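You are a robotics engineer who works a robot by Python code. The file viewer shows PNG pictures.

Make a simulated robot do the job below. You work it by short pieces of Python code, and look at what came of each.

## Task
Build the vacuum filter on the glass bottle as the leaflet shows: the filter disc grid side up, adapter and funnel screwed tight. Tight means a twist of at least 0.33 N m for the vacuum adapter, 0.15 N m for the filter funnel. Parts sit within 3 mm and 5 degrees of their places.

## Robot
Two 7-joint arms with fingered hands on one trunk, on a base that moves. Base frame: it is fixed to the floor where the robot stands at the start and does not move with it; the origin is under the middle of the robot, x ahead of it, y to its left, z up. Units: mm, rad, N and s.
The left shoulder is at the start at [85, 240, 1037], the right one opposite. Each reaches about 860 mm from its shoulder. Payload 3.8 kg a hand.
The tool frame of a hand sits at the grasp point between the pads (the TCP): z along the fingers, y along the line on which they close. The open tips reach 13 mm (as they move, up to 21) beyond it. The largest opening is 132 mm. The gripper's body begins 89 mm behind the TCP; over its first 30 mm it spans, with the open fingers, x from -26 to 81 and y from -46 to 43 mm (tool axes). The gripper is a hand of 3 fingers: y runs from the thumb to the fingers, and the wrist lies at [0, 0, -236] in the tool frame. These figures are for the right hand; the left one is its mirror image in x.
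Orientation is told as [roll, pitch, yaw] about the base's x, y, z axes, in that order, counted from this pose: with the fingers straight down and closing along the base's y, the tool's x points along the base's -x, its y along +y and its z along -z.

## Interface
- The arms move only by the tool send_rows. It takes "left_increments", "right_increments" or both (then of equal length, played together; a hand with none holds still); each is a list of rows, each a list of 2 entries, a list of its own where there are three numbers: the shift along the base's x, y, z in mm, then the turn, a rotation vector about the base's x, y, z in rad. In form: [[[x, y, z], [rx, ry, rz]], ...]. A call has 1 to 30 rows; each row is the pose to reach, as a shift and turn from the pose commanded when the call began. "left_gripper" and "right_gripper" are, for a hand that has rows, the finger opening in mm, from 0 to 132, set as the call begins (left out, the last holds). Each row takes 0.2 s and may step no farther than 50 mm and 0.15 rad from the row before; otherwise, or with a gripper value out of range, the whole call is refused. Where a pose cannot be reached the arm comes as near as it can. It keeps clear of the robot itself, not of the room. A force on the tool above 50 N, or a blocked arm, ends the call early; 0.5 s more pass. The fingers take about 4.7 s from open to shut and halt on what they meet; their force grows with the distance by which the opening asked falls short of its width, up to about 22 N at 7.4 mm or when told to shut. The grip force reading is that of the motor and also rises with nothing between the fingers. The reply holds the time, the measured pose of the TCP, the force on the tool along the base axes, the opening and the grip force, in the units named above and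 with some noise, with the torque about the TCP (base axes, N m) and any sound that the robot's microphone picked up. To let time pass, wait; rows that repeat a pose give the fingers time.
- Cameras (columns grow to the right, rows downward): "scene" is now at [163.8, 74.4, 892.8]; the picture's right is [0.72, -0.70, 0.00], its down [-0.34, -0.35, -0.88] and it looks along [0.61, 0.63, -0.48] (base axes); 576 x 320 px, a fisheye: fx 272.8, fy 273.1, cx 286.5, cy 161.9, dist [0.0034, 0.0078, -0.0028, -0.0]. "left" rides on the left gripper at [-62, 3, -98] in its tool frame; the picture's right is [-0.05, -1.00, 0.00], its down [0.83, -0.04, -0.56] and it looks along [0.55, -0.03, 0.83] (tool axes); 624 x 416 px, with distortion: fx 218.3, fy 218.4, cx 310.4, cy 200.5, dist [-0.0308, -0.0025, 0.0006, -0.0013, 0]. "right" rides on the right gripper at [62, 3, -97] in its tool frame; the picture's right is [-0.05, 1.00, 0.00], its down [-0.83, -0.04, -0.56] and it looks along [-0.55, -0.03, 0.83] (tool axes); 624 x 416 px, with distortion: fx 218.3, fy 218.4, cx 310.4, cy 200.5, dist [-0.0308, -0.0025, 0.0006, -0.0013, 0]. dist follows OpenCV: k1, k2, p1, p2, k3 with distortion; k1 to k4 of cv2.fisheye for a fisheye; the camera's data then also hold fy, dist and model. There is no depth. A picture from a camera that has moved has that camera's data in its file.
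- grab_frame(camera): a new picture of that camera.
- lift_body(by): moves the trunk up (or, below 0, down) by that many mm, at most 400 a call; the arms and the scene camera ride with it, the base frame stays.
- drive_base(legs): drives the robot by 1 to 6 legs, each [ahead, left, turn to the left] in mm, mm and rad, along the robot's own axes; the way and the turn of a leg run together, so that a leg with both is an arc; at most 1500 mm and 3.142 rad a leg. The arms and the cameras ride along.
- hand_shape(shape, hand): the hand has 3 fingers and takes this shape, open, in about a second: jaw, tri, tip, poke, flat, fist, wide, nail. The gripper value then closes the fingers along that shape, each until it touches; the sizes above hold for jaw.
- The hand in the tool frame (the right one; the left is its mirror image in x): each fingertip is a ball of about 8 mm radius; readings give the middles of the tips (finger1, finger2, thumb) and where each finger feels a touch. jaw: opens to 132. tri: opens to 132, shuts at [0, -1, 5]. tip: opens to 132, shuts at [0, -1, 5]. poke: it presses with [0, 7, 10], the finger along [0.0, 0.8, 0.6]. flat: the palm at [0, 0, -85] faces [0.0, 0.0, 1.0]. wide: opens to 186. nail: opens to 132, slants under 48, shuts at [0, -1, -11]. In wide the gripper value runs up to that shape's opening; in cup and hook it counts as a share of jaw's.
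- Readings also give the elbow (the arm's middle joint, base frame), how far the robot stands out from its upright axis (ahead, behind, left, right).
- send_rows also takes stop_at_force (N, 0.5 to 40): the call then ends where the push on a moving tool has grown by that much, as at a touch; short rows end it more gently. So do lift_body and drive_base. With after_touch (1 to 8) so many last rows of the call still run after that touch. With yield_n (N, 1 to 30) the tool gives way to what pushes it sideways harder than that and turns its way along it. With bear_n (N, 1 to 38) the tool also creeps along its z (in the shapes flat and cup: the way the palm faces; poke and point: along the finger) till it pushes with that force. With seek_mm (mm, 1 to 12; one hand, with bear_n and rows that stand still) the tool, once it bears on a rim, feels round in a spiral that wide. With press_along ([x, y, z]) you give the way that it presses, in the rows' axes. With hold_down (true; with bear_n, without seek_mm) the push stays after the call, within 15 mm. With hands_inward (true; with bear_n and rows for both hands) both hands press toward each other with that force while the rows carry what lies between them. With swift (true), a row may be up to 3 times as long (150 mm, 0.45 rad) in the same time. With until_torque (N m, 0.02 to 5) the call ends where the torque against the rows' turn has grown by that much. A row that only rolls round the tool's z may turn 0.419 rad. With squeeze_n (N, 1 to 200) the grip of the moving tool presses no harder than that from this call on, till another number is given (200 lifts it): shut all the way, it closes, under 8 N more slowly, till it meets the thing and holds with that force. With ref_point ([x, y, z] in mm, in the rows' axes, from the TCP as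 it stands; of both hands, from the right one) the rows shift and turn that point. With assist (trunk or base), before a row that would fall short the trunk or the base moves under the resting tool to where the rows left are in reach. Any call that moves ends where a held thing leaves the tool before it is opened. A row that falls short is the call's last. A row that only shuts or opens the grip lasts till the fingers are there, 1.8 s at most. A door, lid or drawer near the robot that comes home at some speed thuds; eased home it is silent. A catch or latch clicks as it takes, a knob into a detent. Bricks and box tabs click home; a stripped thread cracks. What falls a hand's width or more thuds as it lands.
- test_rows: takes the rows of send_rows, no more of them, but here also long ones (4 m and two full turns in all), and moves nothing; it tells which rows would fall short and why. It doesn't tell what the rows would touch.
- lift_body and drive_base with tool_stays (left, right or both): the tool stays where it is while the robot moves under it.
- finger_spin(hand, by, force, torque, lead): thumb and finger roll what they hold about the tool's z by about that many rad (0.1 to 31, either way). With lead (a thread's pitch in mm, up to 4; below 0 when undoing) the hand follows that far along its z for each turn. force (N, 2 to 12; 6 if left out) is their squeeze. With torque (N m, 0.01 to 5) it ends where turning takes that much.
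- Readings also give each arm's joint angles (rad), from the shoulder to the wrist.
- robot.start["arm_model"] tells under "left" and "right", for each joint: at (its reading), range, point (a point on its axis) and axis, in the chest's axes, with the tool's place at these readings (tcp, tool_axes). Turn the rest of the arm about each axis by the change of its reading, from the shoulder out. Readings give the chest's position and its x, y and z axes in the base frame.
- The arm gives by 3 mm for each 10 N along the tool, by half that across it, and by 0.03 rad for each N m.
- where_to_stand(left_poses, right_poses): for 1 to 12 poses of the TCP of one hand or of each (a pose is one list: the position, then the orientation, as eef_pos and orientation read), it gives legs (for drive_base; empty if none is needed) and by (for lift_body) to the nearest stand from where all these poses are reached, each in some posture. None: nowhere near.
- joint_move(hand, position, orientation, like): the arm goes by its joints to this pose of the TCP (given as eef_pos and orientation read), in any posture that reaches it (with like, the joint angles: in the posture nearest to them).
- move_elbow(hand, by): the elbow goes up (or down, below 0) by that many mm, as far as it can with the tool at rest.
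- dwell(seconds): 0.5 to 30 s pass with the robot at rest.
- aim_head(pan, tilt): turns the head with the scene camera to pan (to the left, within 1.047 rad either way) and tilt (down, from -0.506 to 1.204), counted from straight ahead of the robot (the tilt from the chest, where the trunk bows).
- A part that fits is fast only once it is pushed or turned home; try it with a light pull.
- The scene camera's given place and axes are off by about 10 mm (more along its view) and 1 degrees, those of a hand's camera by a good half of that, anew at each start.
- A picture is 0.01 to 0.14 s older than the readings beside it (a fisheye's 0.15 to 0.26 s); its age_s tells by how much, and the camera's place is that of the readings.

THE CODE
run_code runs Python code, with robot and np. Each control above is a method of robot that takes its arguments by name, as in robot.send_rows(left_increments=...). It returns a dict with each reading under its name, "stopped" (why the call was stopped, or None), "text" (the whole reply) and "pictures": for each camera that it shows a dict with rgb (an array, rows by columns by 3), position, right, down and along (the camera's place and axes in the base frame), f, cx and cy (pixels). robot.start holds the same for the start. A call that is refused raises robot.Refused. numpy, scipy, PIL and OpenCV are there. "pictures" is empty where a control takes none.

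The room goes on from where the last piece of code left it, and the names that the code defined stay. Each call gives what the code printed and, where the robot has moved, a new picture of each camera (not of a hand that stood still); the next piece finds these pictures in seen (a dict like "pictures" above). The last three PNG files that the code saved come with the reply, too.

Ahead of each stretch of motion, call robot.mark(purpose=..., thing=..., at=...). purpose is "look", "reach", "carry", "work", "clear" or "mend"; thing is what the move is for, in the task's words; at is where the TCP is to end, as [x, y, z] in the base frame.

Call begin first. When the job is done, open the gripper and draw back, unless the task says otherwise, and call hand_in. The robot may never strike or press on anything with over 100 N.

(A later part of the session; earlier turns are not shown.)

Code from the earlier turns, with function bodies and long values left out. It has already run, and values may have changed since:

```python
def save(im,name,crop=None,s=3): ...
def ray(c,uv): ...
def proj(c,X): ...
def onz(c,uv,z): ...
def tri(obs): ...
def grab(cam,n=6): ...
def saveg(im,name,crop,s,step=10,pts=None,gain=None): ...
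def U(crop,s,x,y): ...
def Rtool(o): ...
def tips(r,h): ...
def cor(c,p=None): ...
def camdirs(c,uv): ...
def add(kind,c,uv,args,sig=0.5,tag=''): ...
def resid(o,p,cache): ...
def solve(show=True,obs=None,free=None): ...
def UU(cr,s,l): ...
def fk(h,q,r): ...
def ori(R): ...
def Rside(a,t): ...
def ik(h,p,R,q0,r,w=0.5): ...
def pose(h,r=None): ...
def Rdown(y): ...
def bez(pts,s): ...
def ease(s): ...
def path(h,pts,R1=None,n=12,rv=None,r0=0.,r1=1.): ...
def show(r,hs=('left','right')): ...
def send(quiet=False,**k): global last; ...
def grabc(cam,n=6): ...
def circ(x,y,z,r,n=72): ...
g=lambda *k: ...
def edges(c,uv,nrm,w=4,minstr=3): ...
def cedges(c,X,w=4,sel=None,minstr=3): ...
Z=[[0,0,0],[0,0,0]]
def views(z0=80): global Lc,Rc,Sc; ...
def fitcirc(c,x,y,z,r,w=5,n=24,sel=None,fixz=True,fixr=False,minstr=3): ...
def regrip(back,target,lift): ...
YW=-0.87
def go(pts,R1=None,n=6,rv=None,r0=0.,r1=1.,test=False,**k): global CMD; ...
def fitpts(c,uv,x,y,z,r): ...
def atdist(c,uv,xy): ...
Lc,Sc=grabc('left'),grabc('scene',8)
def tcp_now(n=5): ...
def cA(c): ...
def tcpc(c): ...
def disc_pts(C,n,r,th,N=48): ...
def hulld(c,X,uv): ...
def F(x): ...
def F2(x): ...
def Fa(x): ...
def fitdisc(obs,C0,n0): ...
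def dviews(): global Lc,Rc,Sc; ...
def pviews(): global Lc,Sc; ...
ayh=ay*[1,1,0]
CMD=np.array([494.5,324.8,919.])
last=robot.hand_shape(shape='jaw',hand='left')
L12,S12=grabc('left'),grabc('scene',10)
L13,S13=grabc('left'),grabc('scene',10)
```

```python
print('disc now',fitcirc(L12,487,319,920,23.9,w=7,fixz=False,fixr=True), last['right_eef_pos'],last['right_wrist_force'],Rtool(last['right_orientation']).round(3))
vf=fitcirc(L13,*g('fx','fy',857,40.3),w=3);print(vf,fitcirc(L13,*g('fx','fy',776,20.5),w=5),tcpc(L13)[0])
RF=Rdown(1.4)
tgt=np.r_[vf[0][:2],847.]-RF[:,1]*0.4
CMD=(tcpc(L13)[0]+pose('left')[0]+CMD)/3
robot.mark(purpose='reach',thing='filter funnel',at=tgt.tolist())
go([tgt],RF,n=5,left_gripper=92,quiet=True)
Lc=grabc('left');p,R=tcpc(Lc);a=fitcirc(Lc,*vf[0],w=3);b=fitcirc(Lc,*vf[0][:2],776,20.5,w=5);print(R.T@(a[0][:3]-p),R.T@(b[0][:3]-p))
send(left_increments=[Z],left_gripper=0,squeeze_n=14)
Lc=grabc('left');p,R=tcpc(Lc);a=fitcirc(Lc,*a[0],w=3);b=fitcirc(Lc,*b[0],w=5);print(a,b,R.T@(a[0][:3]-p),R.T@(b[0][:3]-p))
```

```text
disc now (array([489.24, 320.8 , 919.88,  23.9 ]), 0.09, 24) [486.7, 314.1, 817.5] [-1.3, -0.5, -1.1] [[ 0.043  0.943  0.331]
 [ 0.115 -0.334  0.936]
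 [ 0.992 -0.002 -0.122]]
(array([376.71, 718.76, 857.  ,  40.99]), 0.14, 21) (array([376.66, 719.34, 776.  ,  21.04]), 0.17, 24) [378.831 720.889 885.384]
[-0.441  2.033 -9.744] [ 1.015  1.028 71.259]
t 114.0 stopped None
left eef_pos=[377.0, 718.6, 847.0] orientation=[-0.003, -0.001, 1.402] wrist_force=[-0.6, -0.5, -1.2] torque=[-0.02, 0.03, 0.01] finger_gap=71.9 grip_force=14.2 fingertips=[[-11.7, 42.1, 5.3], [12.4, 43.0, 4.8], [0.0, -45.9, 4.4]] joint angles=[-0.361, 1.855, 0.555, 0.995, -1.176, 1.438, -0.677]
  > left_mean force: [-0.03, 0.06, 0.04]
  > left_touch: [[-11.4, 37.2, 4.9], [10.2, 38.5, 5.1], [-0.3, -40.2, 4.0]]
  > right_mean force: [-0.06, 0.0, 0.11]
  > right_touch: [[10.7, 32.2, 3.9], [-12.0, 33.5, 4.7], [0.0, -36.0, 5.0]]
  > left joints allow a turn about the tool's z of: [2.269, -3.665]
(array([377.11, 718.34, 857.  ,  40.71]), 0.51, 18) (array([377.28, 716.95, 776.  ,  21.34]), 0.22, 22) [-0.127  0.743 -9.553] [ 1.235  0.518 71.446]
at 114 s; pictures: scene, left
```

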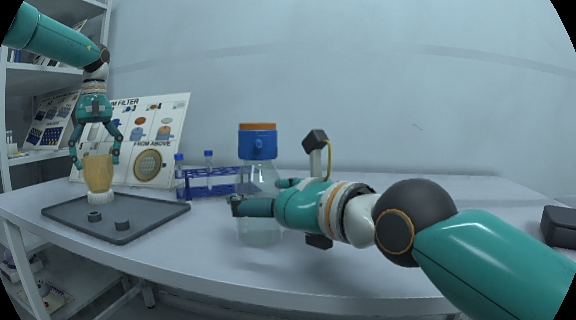

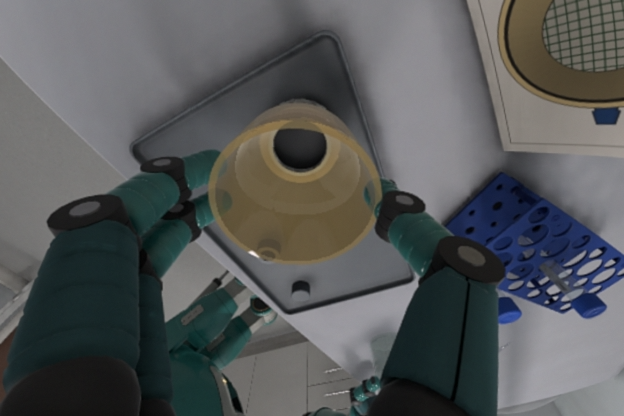

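```python
CMD=np.array([377.,718.7,847.])
robot.mark(purpose='carry',thing='filter funnel',at=[488,320,1027])
go([[377,719,950],[385,680,1040],[470,390,1065],[488,320,1060],[488,320,1027]],rv=[0,0,3.7-1.4],n=26,r0=.1,r1=.97,test=True)
def fviews():
    global Lc,Sc
    Lc,Sc=grabc('left'),grabc('scene',10)
    saveg(Lc,'a.png',(235,80,365,200),7,10);saveg(Sc,'c.png',(200,20,320,170),6,10)
fviews()
```

```text
t 119.6 stopped None
left eef_pos=[487.7, 320.2, 1026.4] orientation=[-0.004, -0.003, -2.586] wrist_force=[0.9, -0.9, 0.0] torque=[-0.02, 0.02, 0.07] finger_gap=71.8 grip_force=14.0 fingertips=[[-11.9, 43.1, 5.4], [12.4, 43.0, 4.8], [0.0, -45.9, 4.4]] joint angles=[-0.215, 2.363, 0.984, 1.529, -0.974, 1.656, 2.679]
  > left_touch: [[-10.9, 37.0, 4.4], [10.3, 37.8, 5.3], [0.1, -40.8, 4.2]]
  > right_touch: [[10.3, 31.2, 4.3], [-11.8, 33.2, 4.8], [0.0, -36.3, 4.7]]
  > left joints allow a turn about the tool's z of: [5.76, -0.349]
at 120 s; pictures: scene, left, a.png, c.png
```

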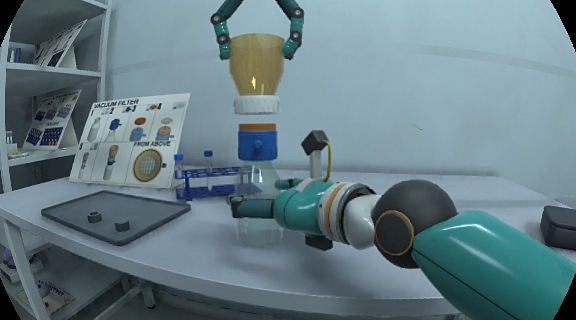

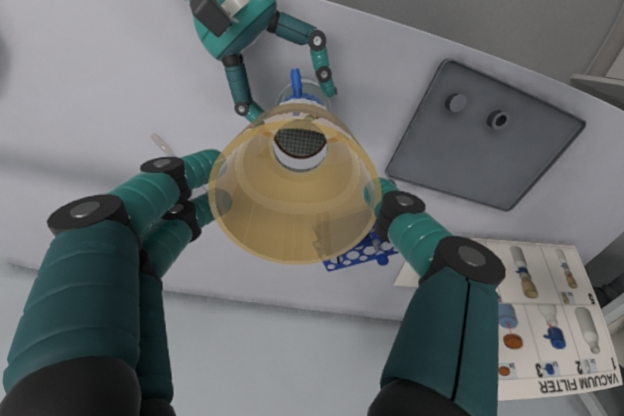

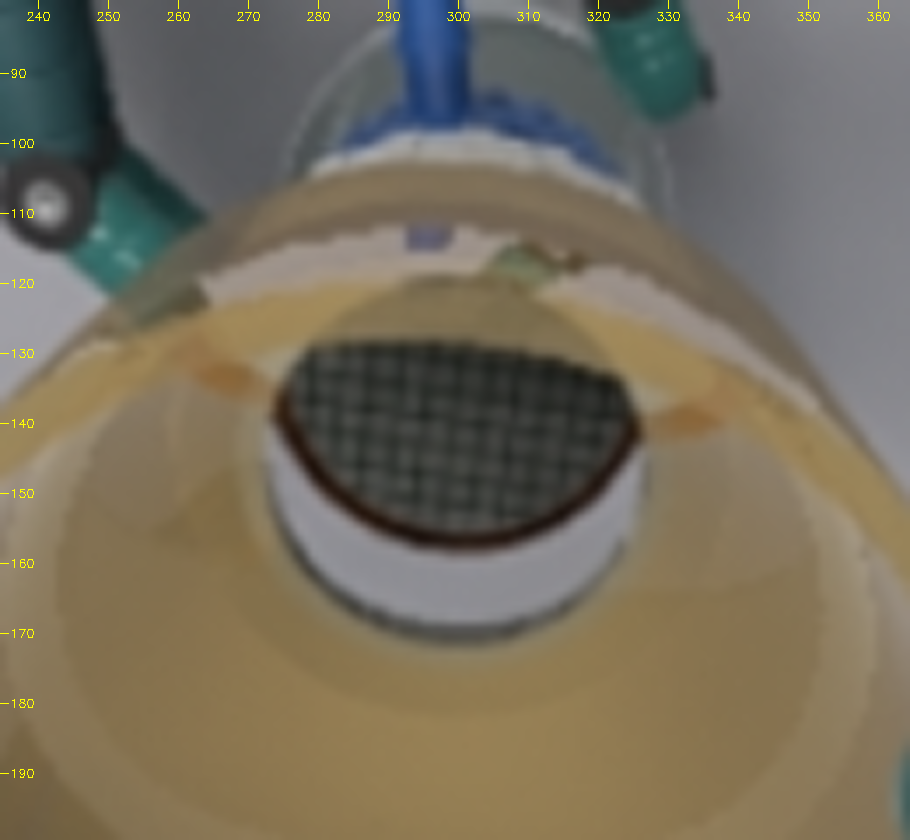

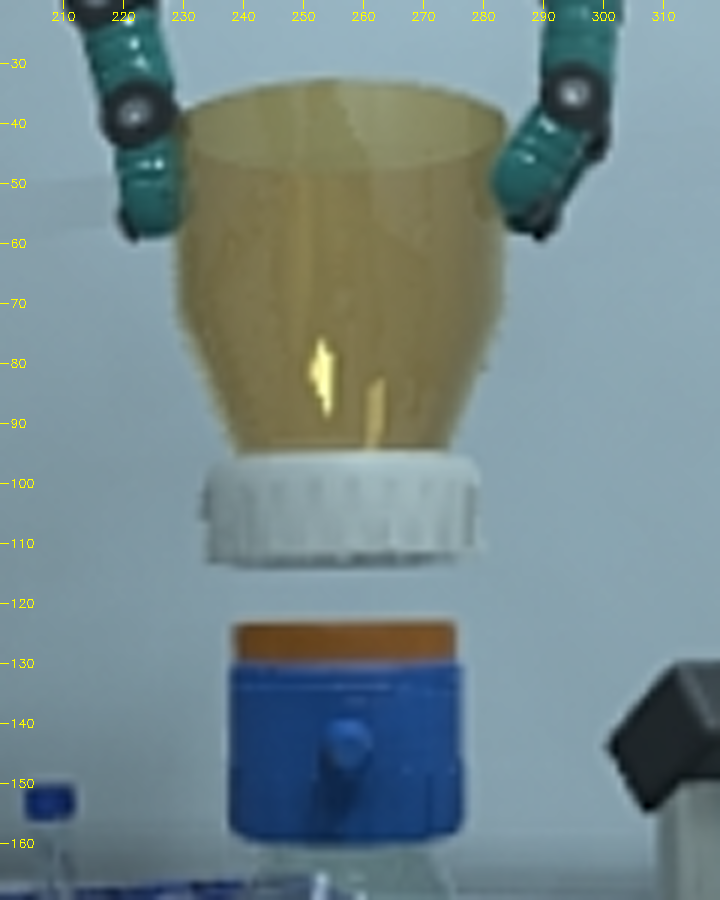

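```python
p,R=tcpc(Lc);print(p)
zb=p[2]-93.4
print('support',fitpts(Lc,UU((235,80),7,[(280,425),(320,485),(390,535),(465,550),(545,532),(605,487),(638,437)]),488,320,zb-13.5,26.2))
print('throat',fitpts(Lc,UU((235,80),7,[(266,470),(300,570),(380,632),(460,645),(550,622),(620,555),(650,460),(455,272),(345,308),(580,320)]),488,320,zb+22.4,21.2))
print('collar outer near',fitpts(Lc,UU((235,80),7,[(330,160),(400,133),(470,128),(540,140),(600,170)]),488,320,zb,32.8))
print('collar inner far',fitpts(Lc,UU((235,80),7,[(310,560),(380,610),(460,627),(545,607),(605,562)]),488,320,zb,28.7))
print('top',fitcirc(Lc,p[0],p[1],p[2]+9.6,40.7,w=3))
```

```text
[ 488.9    323.085 1026.234]
support (array([488. , 321.1]), array([-0.2, -0.2,  0.1,  0.2,  0.1, -0.1, -0.2]))
throat (array([489.2, 323.1]), array([0.4, 1.1, 1. , 0.5, 0.3, 0.2, 1. , 1. , 0.4, 0.8]))
collar outer near (array([489.1, 323. ]), array([-0. ,  0. , -0. ,  0.1, -0.1]))
collar inner far (array([490.2, 322.3]), array([-0.8,  0.3,  0.7,  0.2, -0.8]))
top (array([ 489.94,  324.66, 1035.83,   41.65]), 0.2, 22)
at 120 s; pictures: none, as the robot has not moved
```

```python
robot.mark(purpose='carry',thing='filter funnel',at=[486.5,318,997])
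rows=[[[-1.5,-2,-z],[0,0,0]] for z in (4,8,11,13.5,16,18,20,22,24,26,28,30,31.5,33,34.5,36)]
send(left_increments=rows,stop_at_force=3)
fviews()
```

```text
t 122.5 stopped stopped in row 12 (left hand): the force on the tool changed by as much as was asked; the commanded pose now lies on the row's line, as far along as the tool got
left eef_pos=[486.1, 317.7, 1002.7] orientation=[-0.004, -0.004, -2.588] wrist_force=[-0.6, -0.2, 0.9] torque=[0.06, 0.04, -0.01] finger_gap=71.5 grip_force=13.7 fingertips=[[-11.9, 43.1, 5.4], [12.4, 43.0, 4.8], [0.0, -45.9, 4.4]] joint angles=[-0.232, 2.347, 0.958, 1.593, -0.988, 1.59, 2.7]
  > left_touch: [[-10.4, 36.4, 4.8], [10.1, 37.8, 5.3], [0.3, -39.4, 3.3]]
  > right_touch: [[11.2, 31.9, 3.7], [-12.5, 33.4, 4.0], [-0.6, -36.3, 5.3]]
  > left joints allow a turn about the tool's z of: [5.76, -0.349]
  > stopped in row 12 (left hand): the force on the tool changed by as much as was asked; the commanded pose now lies on the row's line, as far along as the tool got
at 123 s; pictures: scene, left, a.png, c.png
```

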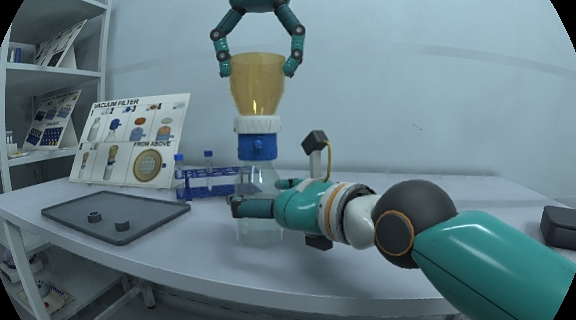

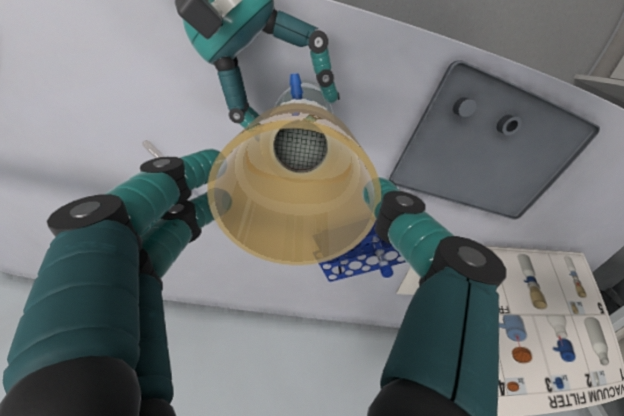

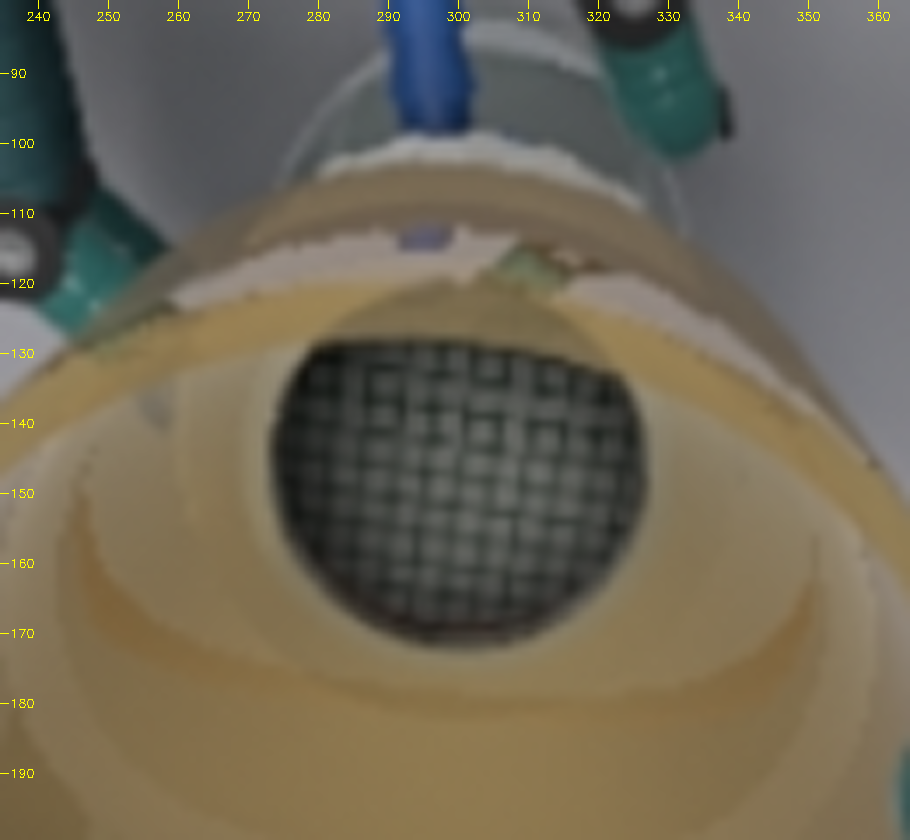

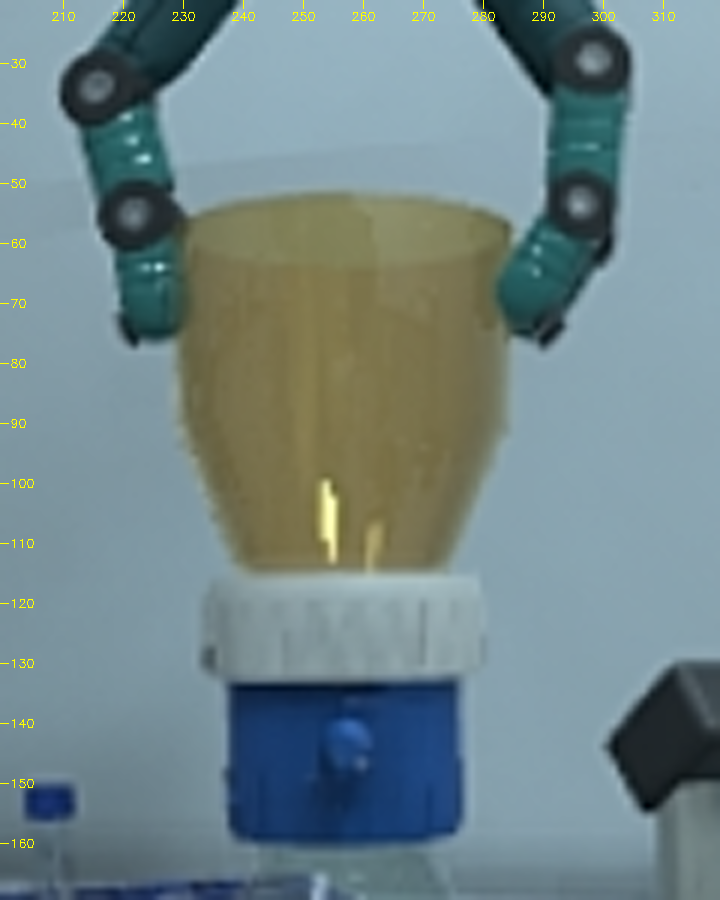

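```python
robot.mark(purpose='work',thing='filter funnel',at=[486,318,998])
rows=[[[0,0,0],[0,0,-0.15*i]] for i in range(1,21)]
send(left_increments=rows,bear_n=3.5,until_torque=0.13)
fviews()
```

```text
t 127.0 stopped None
left eef_pos=[486.7, 317.7, 999.0] orientation=[-0.002, -0.005, 0.693] wrist_force=[0.6, 0.6, 2.9] torque=[-0.03, -0.05, 0.06] finger_gap=71.5 grip_force=13.6 fingertips=[[-11.9, 43.1, 5.4], [12.4, 43.0, 4.8], [0.0, -45.9, 4.4]] joint angles=[-0.33, 2.316, 1.091, 1.602, -1.044, 1.62, -0.272]
  > left_touch: [[-10.7, 36.6, 5.0], [9.7, 37.6, 5.2], [-0.7, -39.6, 4.0]]
  > right_touch: [[11.0, 32.6, 4.1], [-12.3, 32.8, 3.7], [0.5, -36.1, 4.7]]
  > left joints allow a turn about the tool's z of: [2.793, -3.491]
at 127 s; pictures: scene, left, a.png, c.png
```

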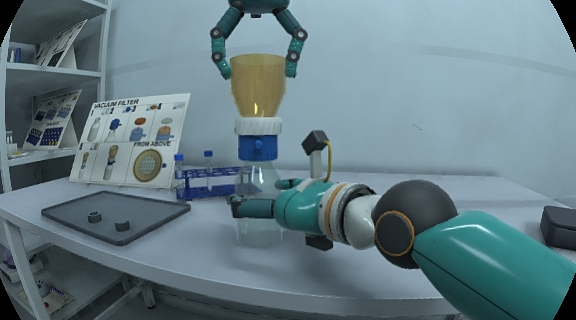

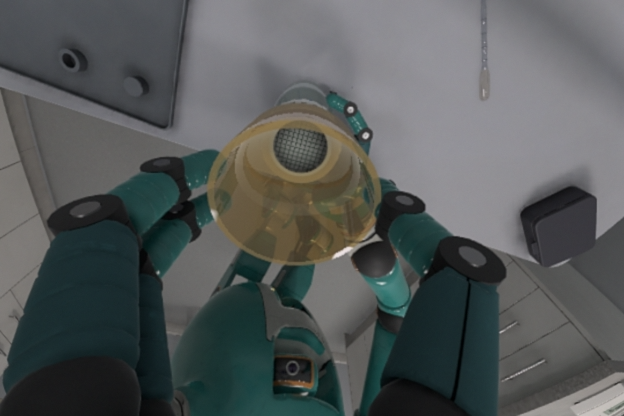

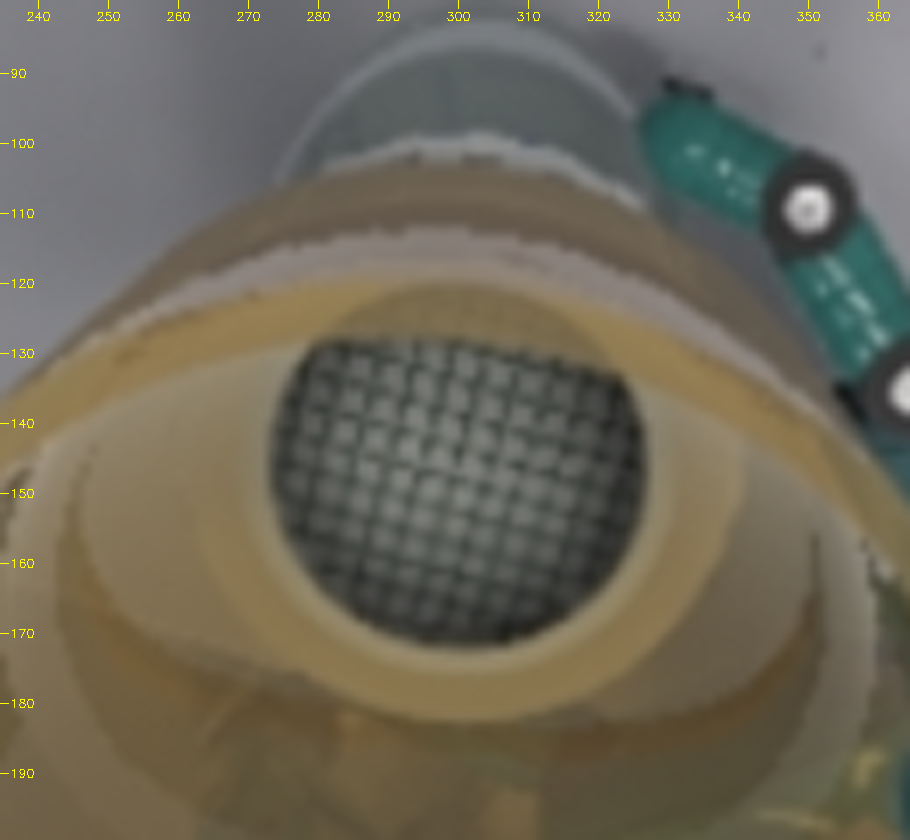

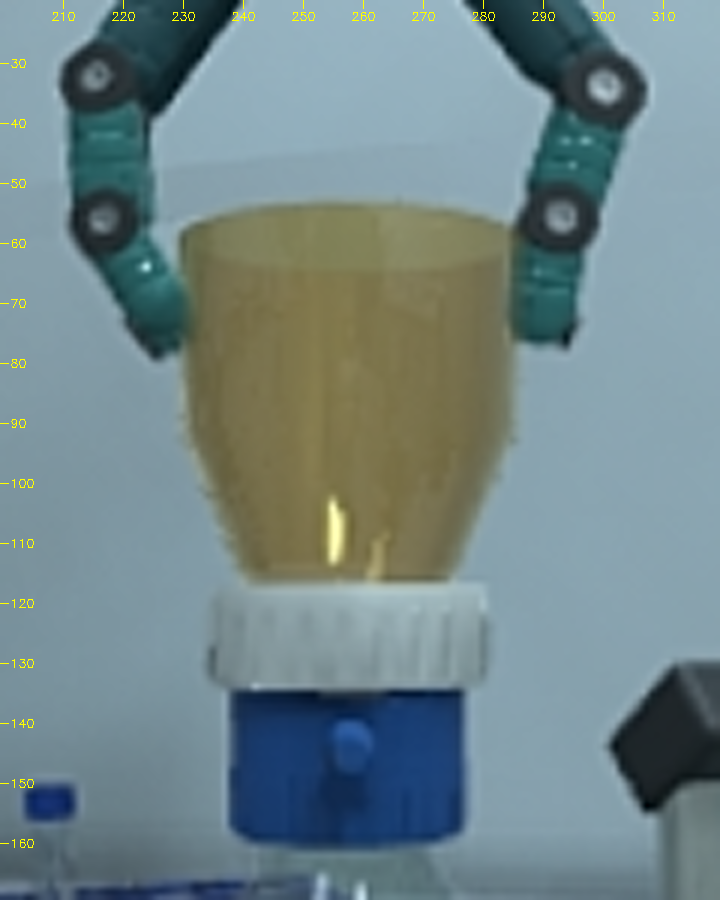

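```python
rows=[[[0,0,0],[0,0,-0.1*i]] for i in range(1,28)]
send(left_increments=rows,bear_n=3.5,until_torque=0.12);show(last,['right'])
fviews()
```

```text
t 132.8 stopped None
left eef_pos=[486.7, 317.8, 996.7] orientation=[-0.005, -0.008, -1.998] wrist_force=[1.2, -0.7, 4.0] torque=[0.07, 0.09, 0.03] finger_gap=71.5 grip_force=14.1 fingertips=[[-11.9, 43.1, 5.4], [12.4, 43.0, 4.8], [0.0, -45.9, 4.4]] joint angles=[-0.412, 2.307, 1.189, 1.592, -1.065, 1.648, -2.957]
  > left_touch: [[-11.0, 37.2, 4.8], [10.5, 38.2, 5.0], [0.0, -39.6, 3.8]]
  > right_touch: [[11.4, 32.4, 3.1], [-11.9, 31.5, 4.0], [0.1, -35.9, 4.8]]
  > left joints allow a turn about the tool's z of: [0.0, -6.109]
t 132.8 stopped None
right eef_pos=[486.6, 314.0, 817.4] orientation=[-0.002, 1.45, -1.91] wrist_force=[-0.9, 1.0, -0.1] torque=[-0.01, -0.1, -0.05] finger_gap=62.1 grip_force=21.8 fingertips=[[11.7, 36.8, 4.8], [-11.9, 37.7, 4.6], [0.0, -42.9, 3.8]] joint angles=[1.21, 0.075, -0.843, 1.468, 0.616, -0.384, 1.51]
  > left_touch: [[-11.0, 37.2, 4.8], [10.5, 38.2, 5.0], [0.0, -39.6, 3.8]]
  > right_touch: [[11.4, 32.4, 3.1], [-11.9, 31.5, 4.0], [0.1, -35.9, 4.8]]
  > left joints allow a turn about the tool's z of: [0.0, -6.109]
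at 133 s; pictures: scene, left, a.png, c.png
```

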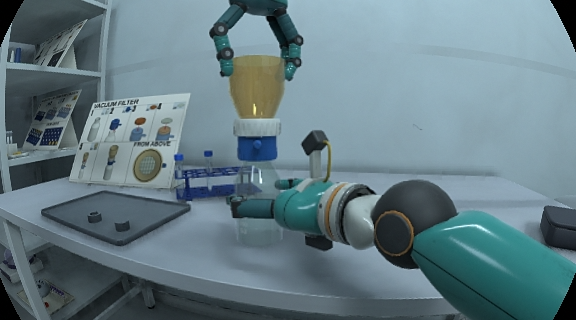

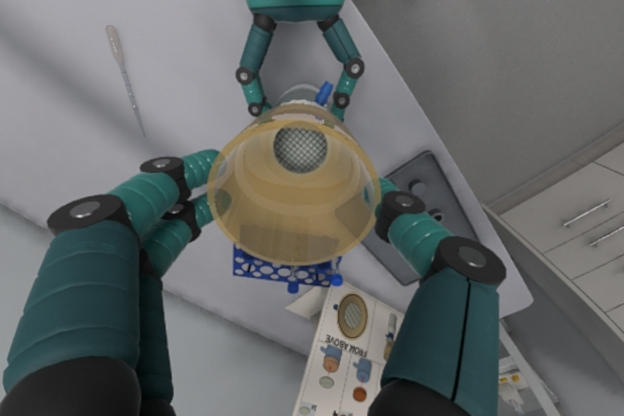

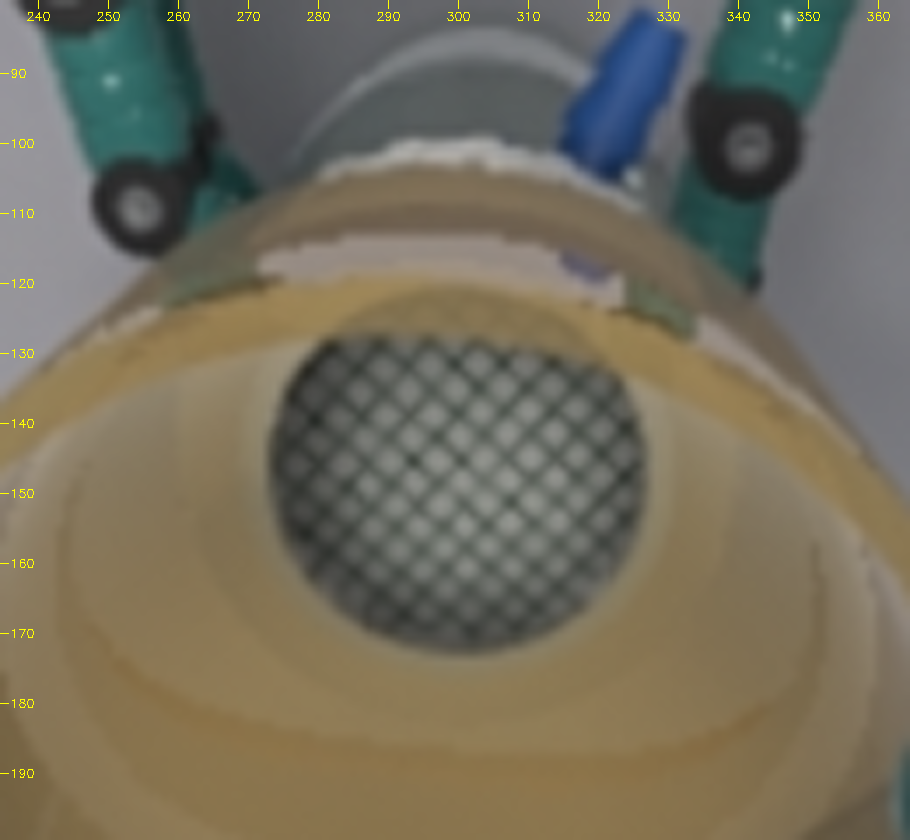

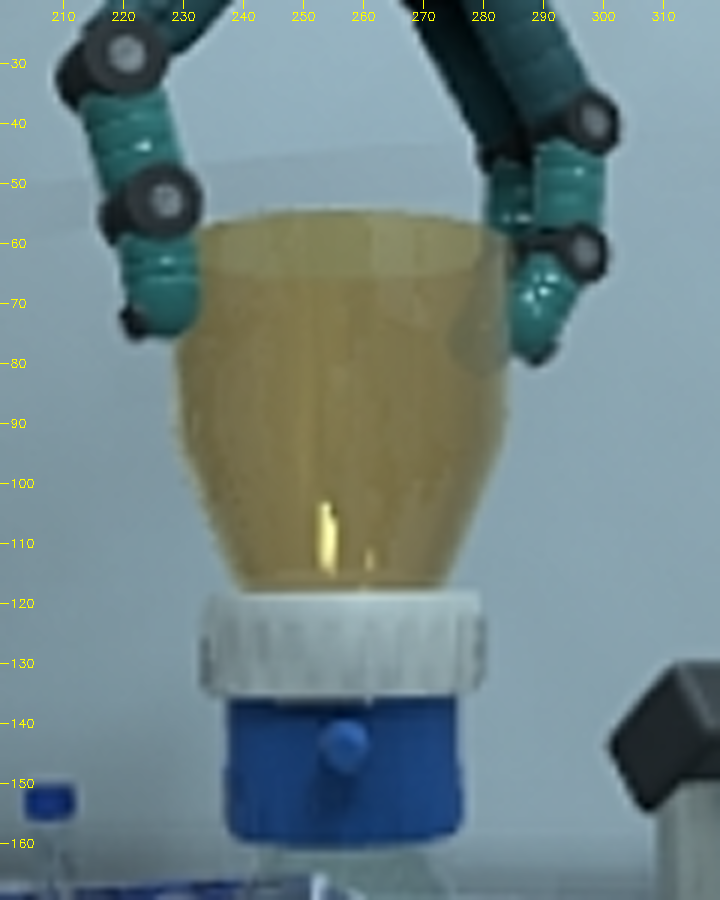

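```python
send(left_increments=[Z],left_gripper=92,quiet=True)
send(left_increments=[[[0,0,0],[0,0,4.2*i/11]] for i in range(1,12)])
fviews();p,R=tcpc(Lc);a=fitcirc(Lc,p[0],p[1],p[2]+10,40.9,w=5);b=fitcirc(Lc,p[0],p[1],p[2]-71,21.2,w=4);print(a,b,R.T@(a[0][:3]-p),R.T@(b[0][:3]-p))
```

```text
t 136.9 stopped None
left eef_pos=[485.6, 318.0, 996.2] orientation=[-0.002, -0.002, 2.203] wrist_force=[0.3, 0.5, -0.6] torque=[0.01, 0.01, -0.01] finger_gap=90.8 grip_force=0.1 fingertips=[[-11.6, 53.8, 5.3], [11.6, 54.2, 5.1], [-0.9, -55.1, 3.9]] joint angles=[-0.086, 2.398, 0.731, 1.614, -0.906, 1.497, 1.159]
  > right_touch: [[11.7, 31.0, 4.8], [-13.0, 33.3, 4.7], [0.8, -36.2, 4.7]]
  > left joints allow a turn about the tool's z of: [4.189, -1.92]
(array([ 487.39,  318.09, 1006.55,   42.31]), 0.12, 24) (array([486.38, 319.16, 925.55,  21.8 ]), 0.05, 24) [  1.485  -0.082 -10.011] [ 0.298  0.332 71.001]
at 137 s; pictures: scene, left, a.png, c.png
```

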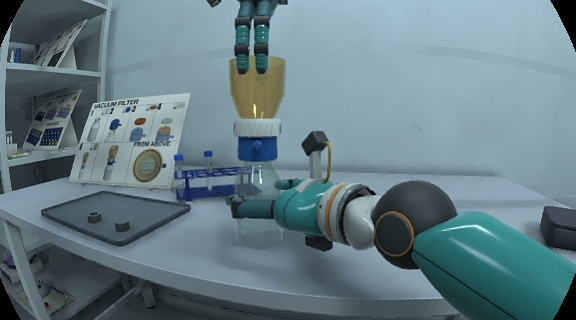

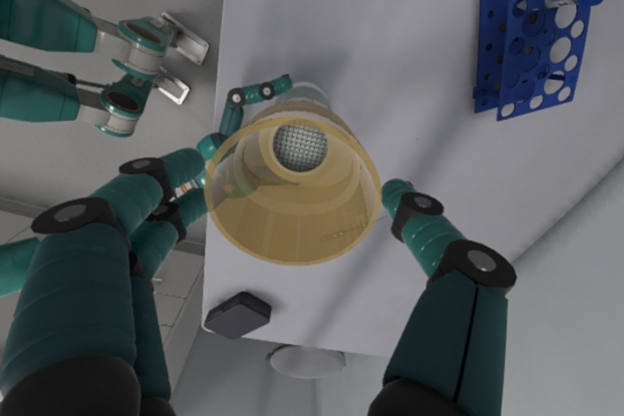

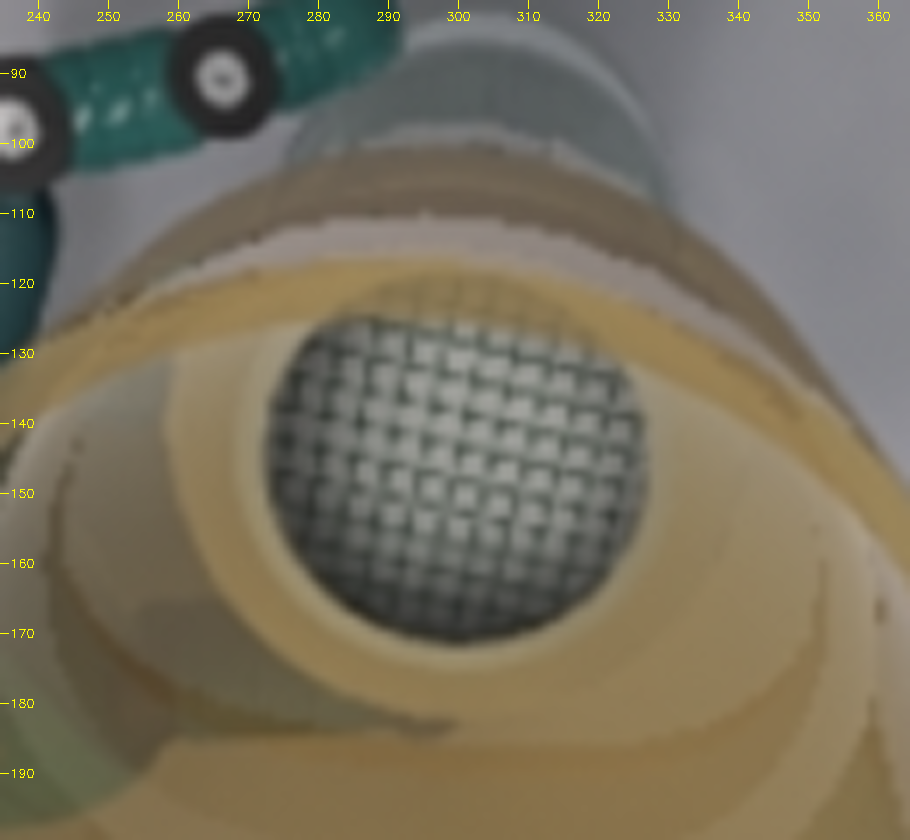

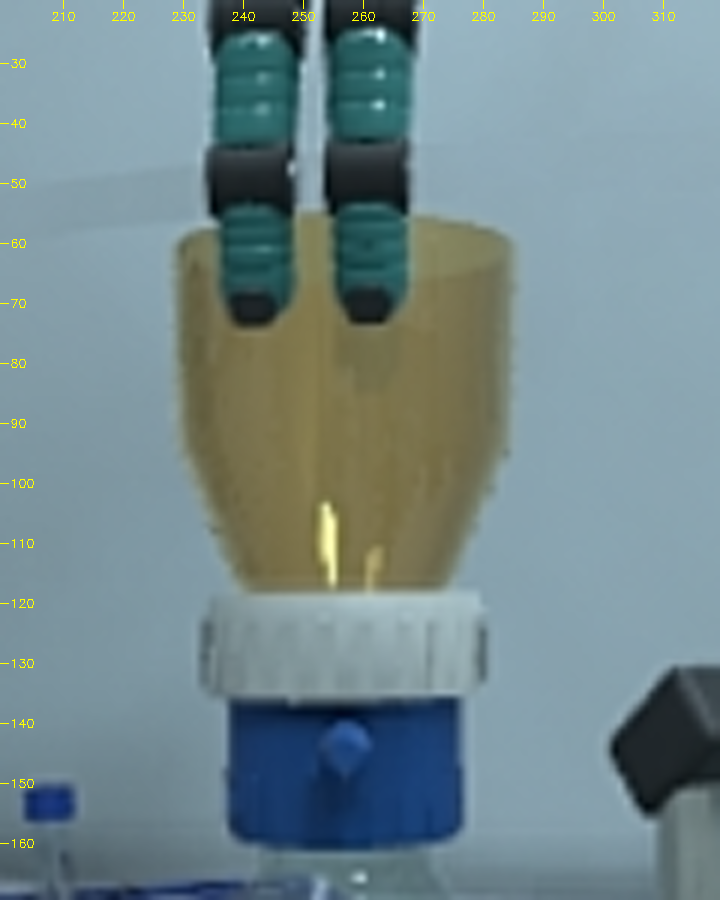

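```python
send(left_increments=[Z],left_gripper=0,quiet=True)
rows=[[[0,0,0],[0,0,-0.08*i]] for i in range(1,31)]
send(left_increments=rows,bear_n=3,until_torque=0.12);show(last,['right'])
fviews()
```

```text
t 145.0 stopped None
left eef_pos=[485.5, 317.7, 994.0] orientation=[0.004, -0.004, -0.201] wrist_force=[-0.3, 0.3, 2.3] torque=[-0.03, 0.01, 0.02] finger_gap=70.7 grip_force=13.6 fingertips=[[-11.8, 43.7, 5.4], [12.3, 40.8, 4.2], [0.3, -45.7, 3.2]] joint angles=[-0.229, 2.339, 0.939, 1.62, -0.998, 1.562, -1.189]
  > left_touch: [[-11.3, 37.0, 5.2], [8.7, 36.4, 4.9], [-0.6, -39.8, 3.7]]
  > right_touch: [[10.9, 31.6, 3.9], [-11.9, 32.2, 4.7], [-0.1, -35.7, 5.3]]
  > left joints allow a turn about the tool's z of: [1.745, -4.363]
t 145.0 stopped None
right eef_pos=[486.7, 313.9, 817.5] orientation=[-0.025, 1.449, -1.934] wrist_force=[-0.9, -2.6, -0.1] torque=[-0.03, -0.06, -0.04] finger_gap=62.4 grip_force=21.3 fingertips=[[11.9, 36.0, 3.8], [-11.9, 37.7, 4.6], [0.0, -42.9, 3.8]] joint angles=[1.208, 0.075, -0.843, 1.468, 0.618, -0.384, 1.511]
  > left_touch: [[-11.3, 37.0, 5.2], [8.7, 36.4, 4.9], [-0.6, -39.8, 3.7]]
  > right_touch: [[10.9, 31.6, 3.9], [-11.9, 32.2, 4.7], [-0.1, -35.7, 5.3]]
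  > left joints allow a turn about the tool's z of: [1.745, -4.363]
at 145 s; pictures: scene, left, a.png, c.png
```

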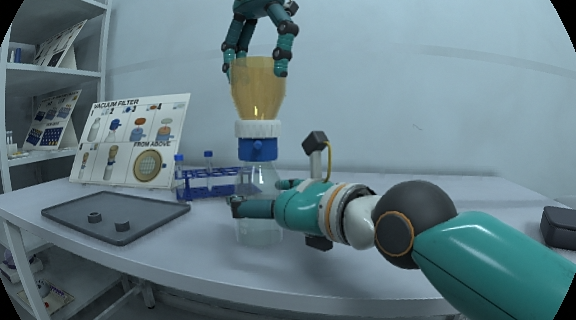

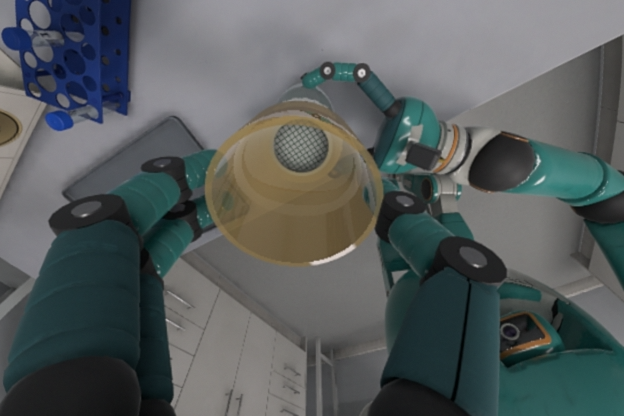

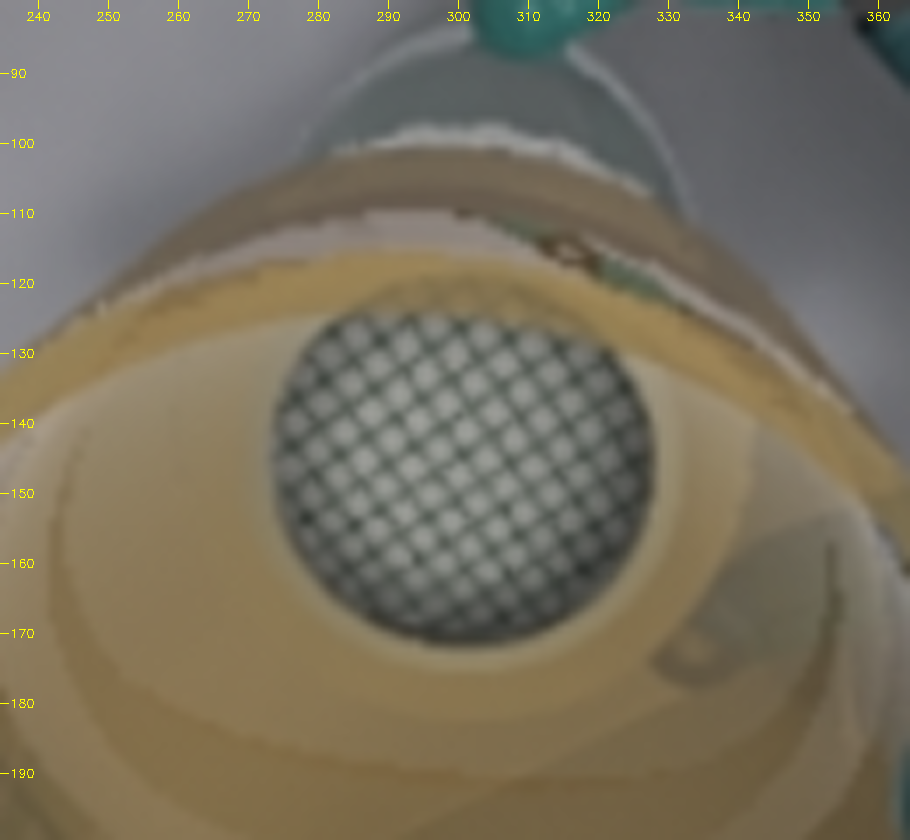

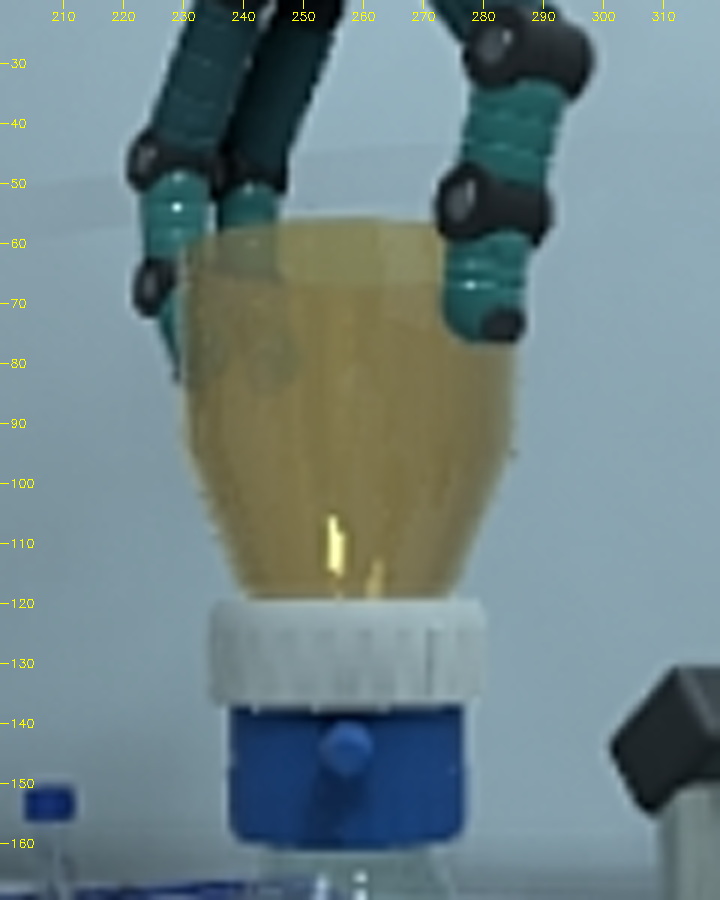

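```python
rows=[[[0,0,0],[0,0,-0.07*i]] for i in range(1,26)]
send(left_increments=rows,bear_n=3,until_torque=0.12);show(last,['right'])
fviews()
```

```text
t 150.4 stopped stopped in row 25 (left hand): the torque grew by the amount asked; the commanded pose is now the measured one
left eef_pos=[487.0, 318.7, 994.2] orientation=[0.0, -0.002, -1.81] wrist_force=[0.5, -0.6, 1.1] torque=[0.02, 0.04, -0.07] finger_gap=70.7 grip_force=14.2 fingertips=[[-11.8, 43.7, 5.4], [12.3, 40.8, 4.2], [0.3, -45.7, 3.2]] joint angles=[-0.304, 2.323, 1.037, 1.611, -1.026, 1.59, -2.786]
  > left_touch: [[-11.3, 37.7, 5.2], [8.8, 36.9, 5.1], [-0.3, -40.9, 4.3]]
  > right_touch: [[10.8, 32.2, 3.6], [-12.2, 31.4, 3.9], [0.3, -36.5, 5.3]]
  > left joints allow a turn about the tool's z of: [0.175, -5.934]
  > stopped in row 25 (left hand): the torque grew by the amount asked; the commanded pose is now the measured one
t 150.4 stopped stopped in row 25 (left hand): the torque grew by the amount asked; the commanded pose is now the measured one
right eef_pos=[486.8, 313.8, 817.4] orientation=[0.003, 1.448, -1.906] wrist_force=[0.2, -1.5, 0.4] torque=[-0.04, -0.03, 0.05] finger_gap=63.2 grip_force=22.2 fingertips=[[11.9, 36.0, 3.8], [-12.0, 36.5, 4.9], [0.4, -43.0, 4.2]] joint angles=[1.206, 0.073, -0.841, 1.47, 0.613, -0.386, 1.51]
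  > left_touch: [[-11.3, 37.7, 5.2], [8.8, 36.9, 5.1], [-0.3, -40.9, 4.3]]
  > right_touch: [[10.8, 32.2, 3.6], [-12.2, 31.4, 3.9], [0.3, -36.5, 5.3]]
  > left joints allow a turn about the tool's z of: [0.175, -5.934]
  > stopped in row 25 (left hand): the torque grew by the amount asked; the commanded pose is now the measured one
at 150 s; pictures: scene, left, a.png, c.png
```

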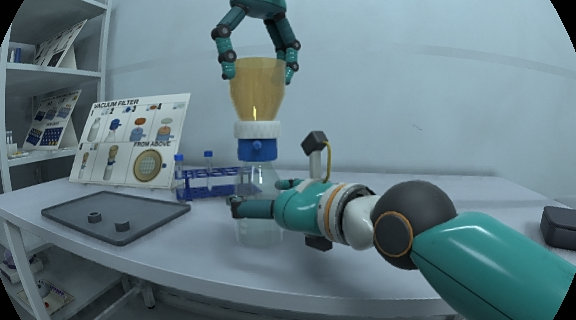

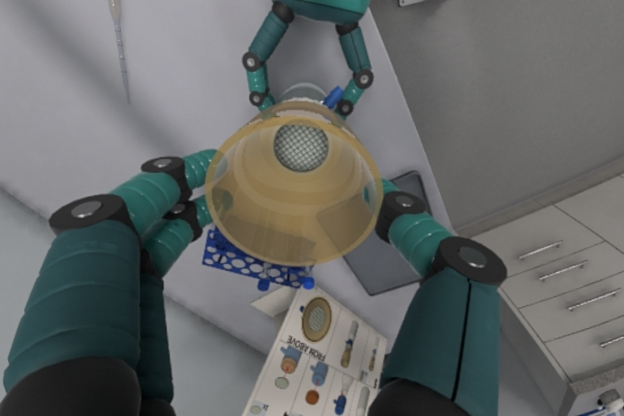

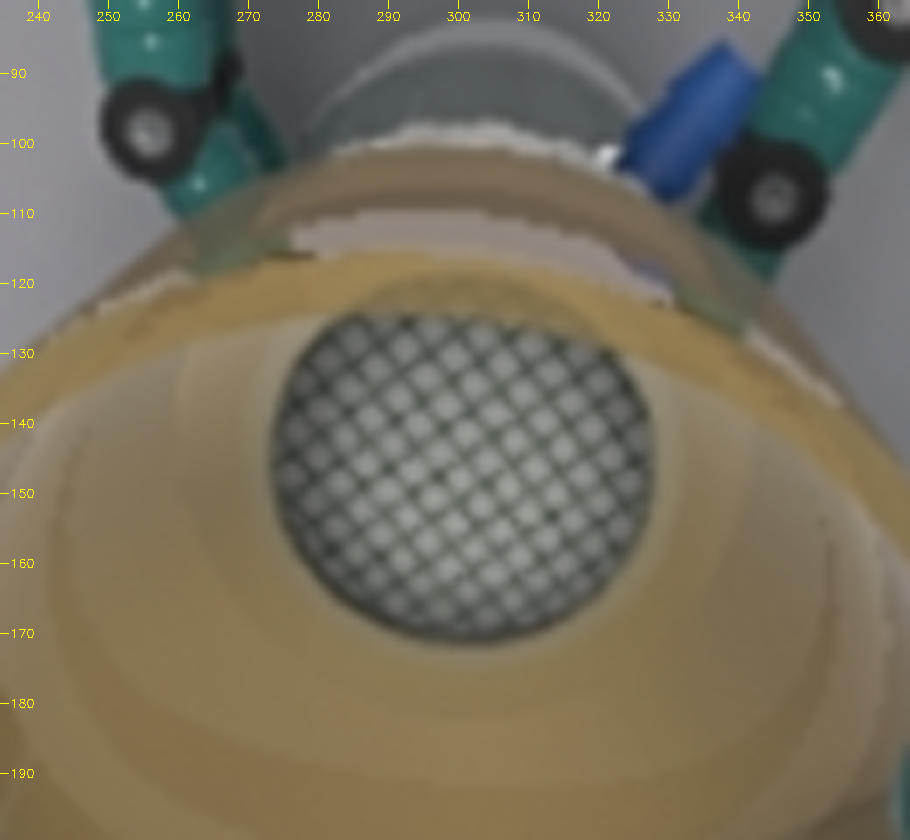

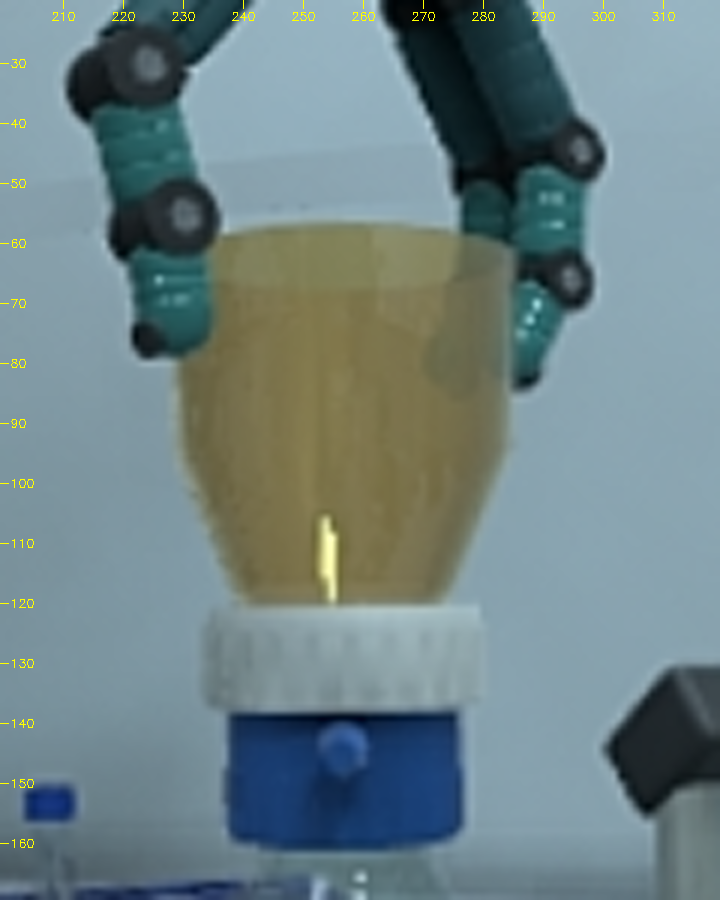

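```python
tot=0;step=0.05
while tot<0.2:
    send(left_increments=[[[0,0,0],[0,0,-step*k]] for k in(.5,1,1)],quiet=True);tot+=step
    T=(last['left_torque'][2]-last['right_torque'][2])/2
    print(round(tot,3),last['left_torque'],last['right_torque'],last['left_orientation'],last['left_joint angles'][6],last['stopped'],[l for l in last['text'].split('\n') if 'sound' in l or 'crack' in l])
    if T>=0.22 or last['stopped']: break
    step=float(np.clip((0.25-T)/6,0.012,0.035))
show(last);fviews()
```

```text
0.05 [0.01, -0.03, 0.22] [-0.04, -0.08, -0.27] [0.002, -0.001, -1.853] -2.826 None []
t 151.1 stopped None
left eef_pos=[486.5, 318.3, 994.3] orientation=[0.002, -0.001, -1.853] wrist_force=[1.7, -0.1, -0.2] torque=[0.01, -0.03, 0.22] finger_gap=70.7 grip_force=14.0 fingertips=[[-11.8, 43.7, 5.4], [12.3, 40.8, 4.2], [0.3, -45.7, 3.2]] joint angles=[-0.305, 2.321, 1.038, 1.613, -1.028, 1.59, -2.826]
right eef_pos=[487.2, 312.8, 818.7] orientation=[0.02, 1.448, -1.895] wrist_force=[-1.3, -0.1, -0.1] torque=[-0.04, -0.08, -0.27] finger_gap=63.2 grip_force=21.6 fingertips=[[11.9, 36.0, 3.8], [-12.3, 36.6, 3.7], [0.4, -43.0, 4.2]] joint angles=[1.201, 0.07, -0.836, 1.471, 0.6, -0.389, 1.511]
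  > left_touch: [[-10.9, 37.8, 4.4], [9.3, 37.8, 5.3], [0.2, -40.0, 4.0]]
  > right_touch: [[11.3, 32.6, 3.7], [-11.7, 32.6, 3.4], [-0.1, -36.8, 5.0]]
  > left joints allow a turn about the tool's z of: [0.175, -5.934]
at 151 s; pictures: scene, a.png, c.png
```

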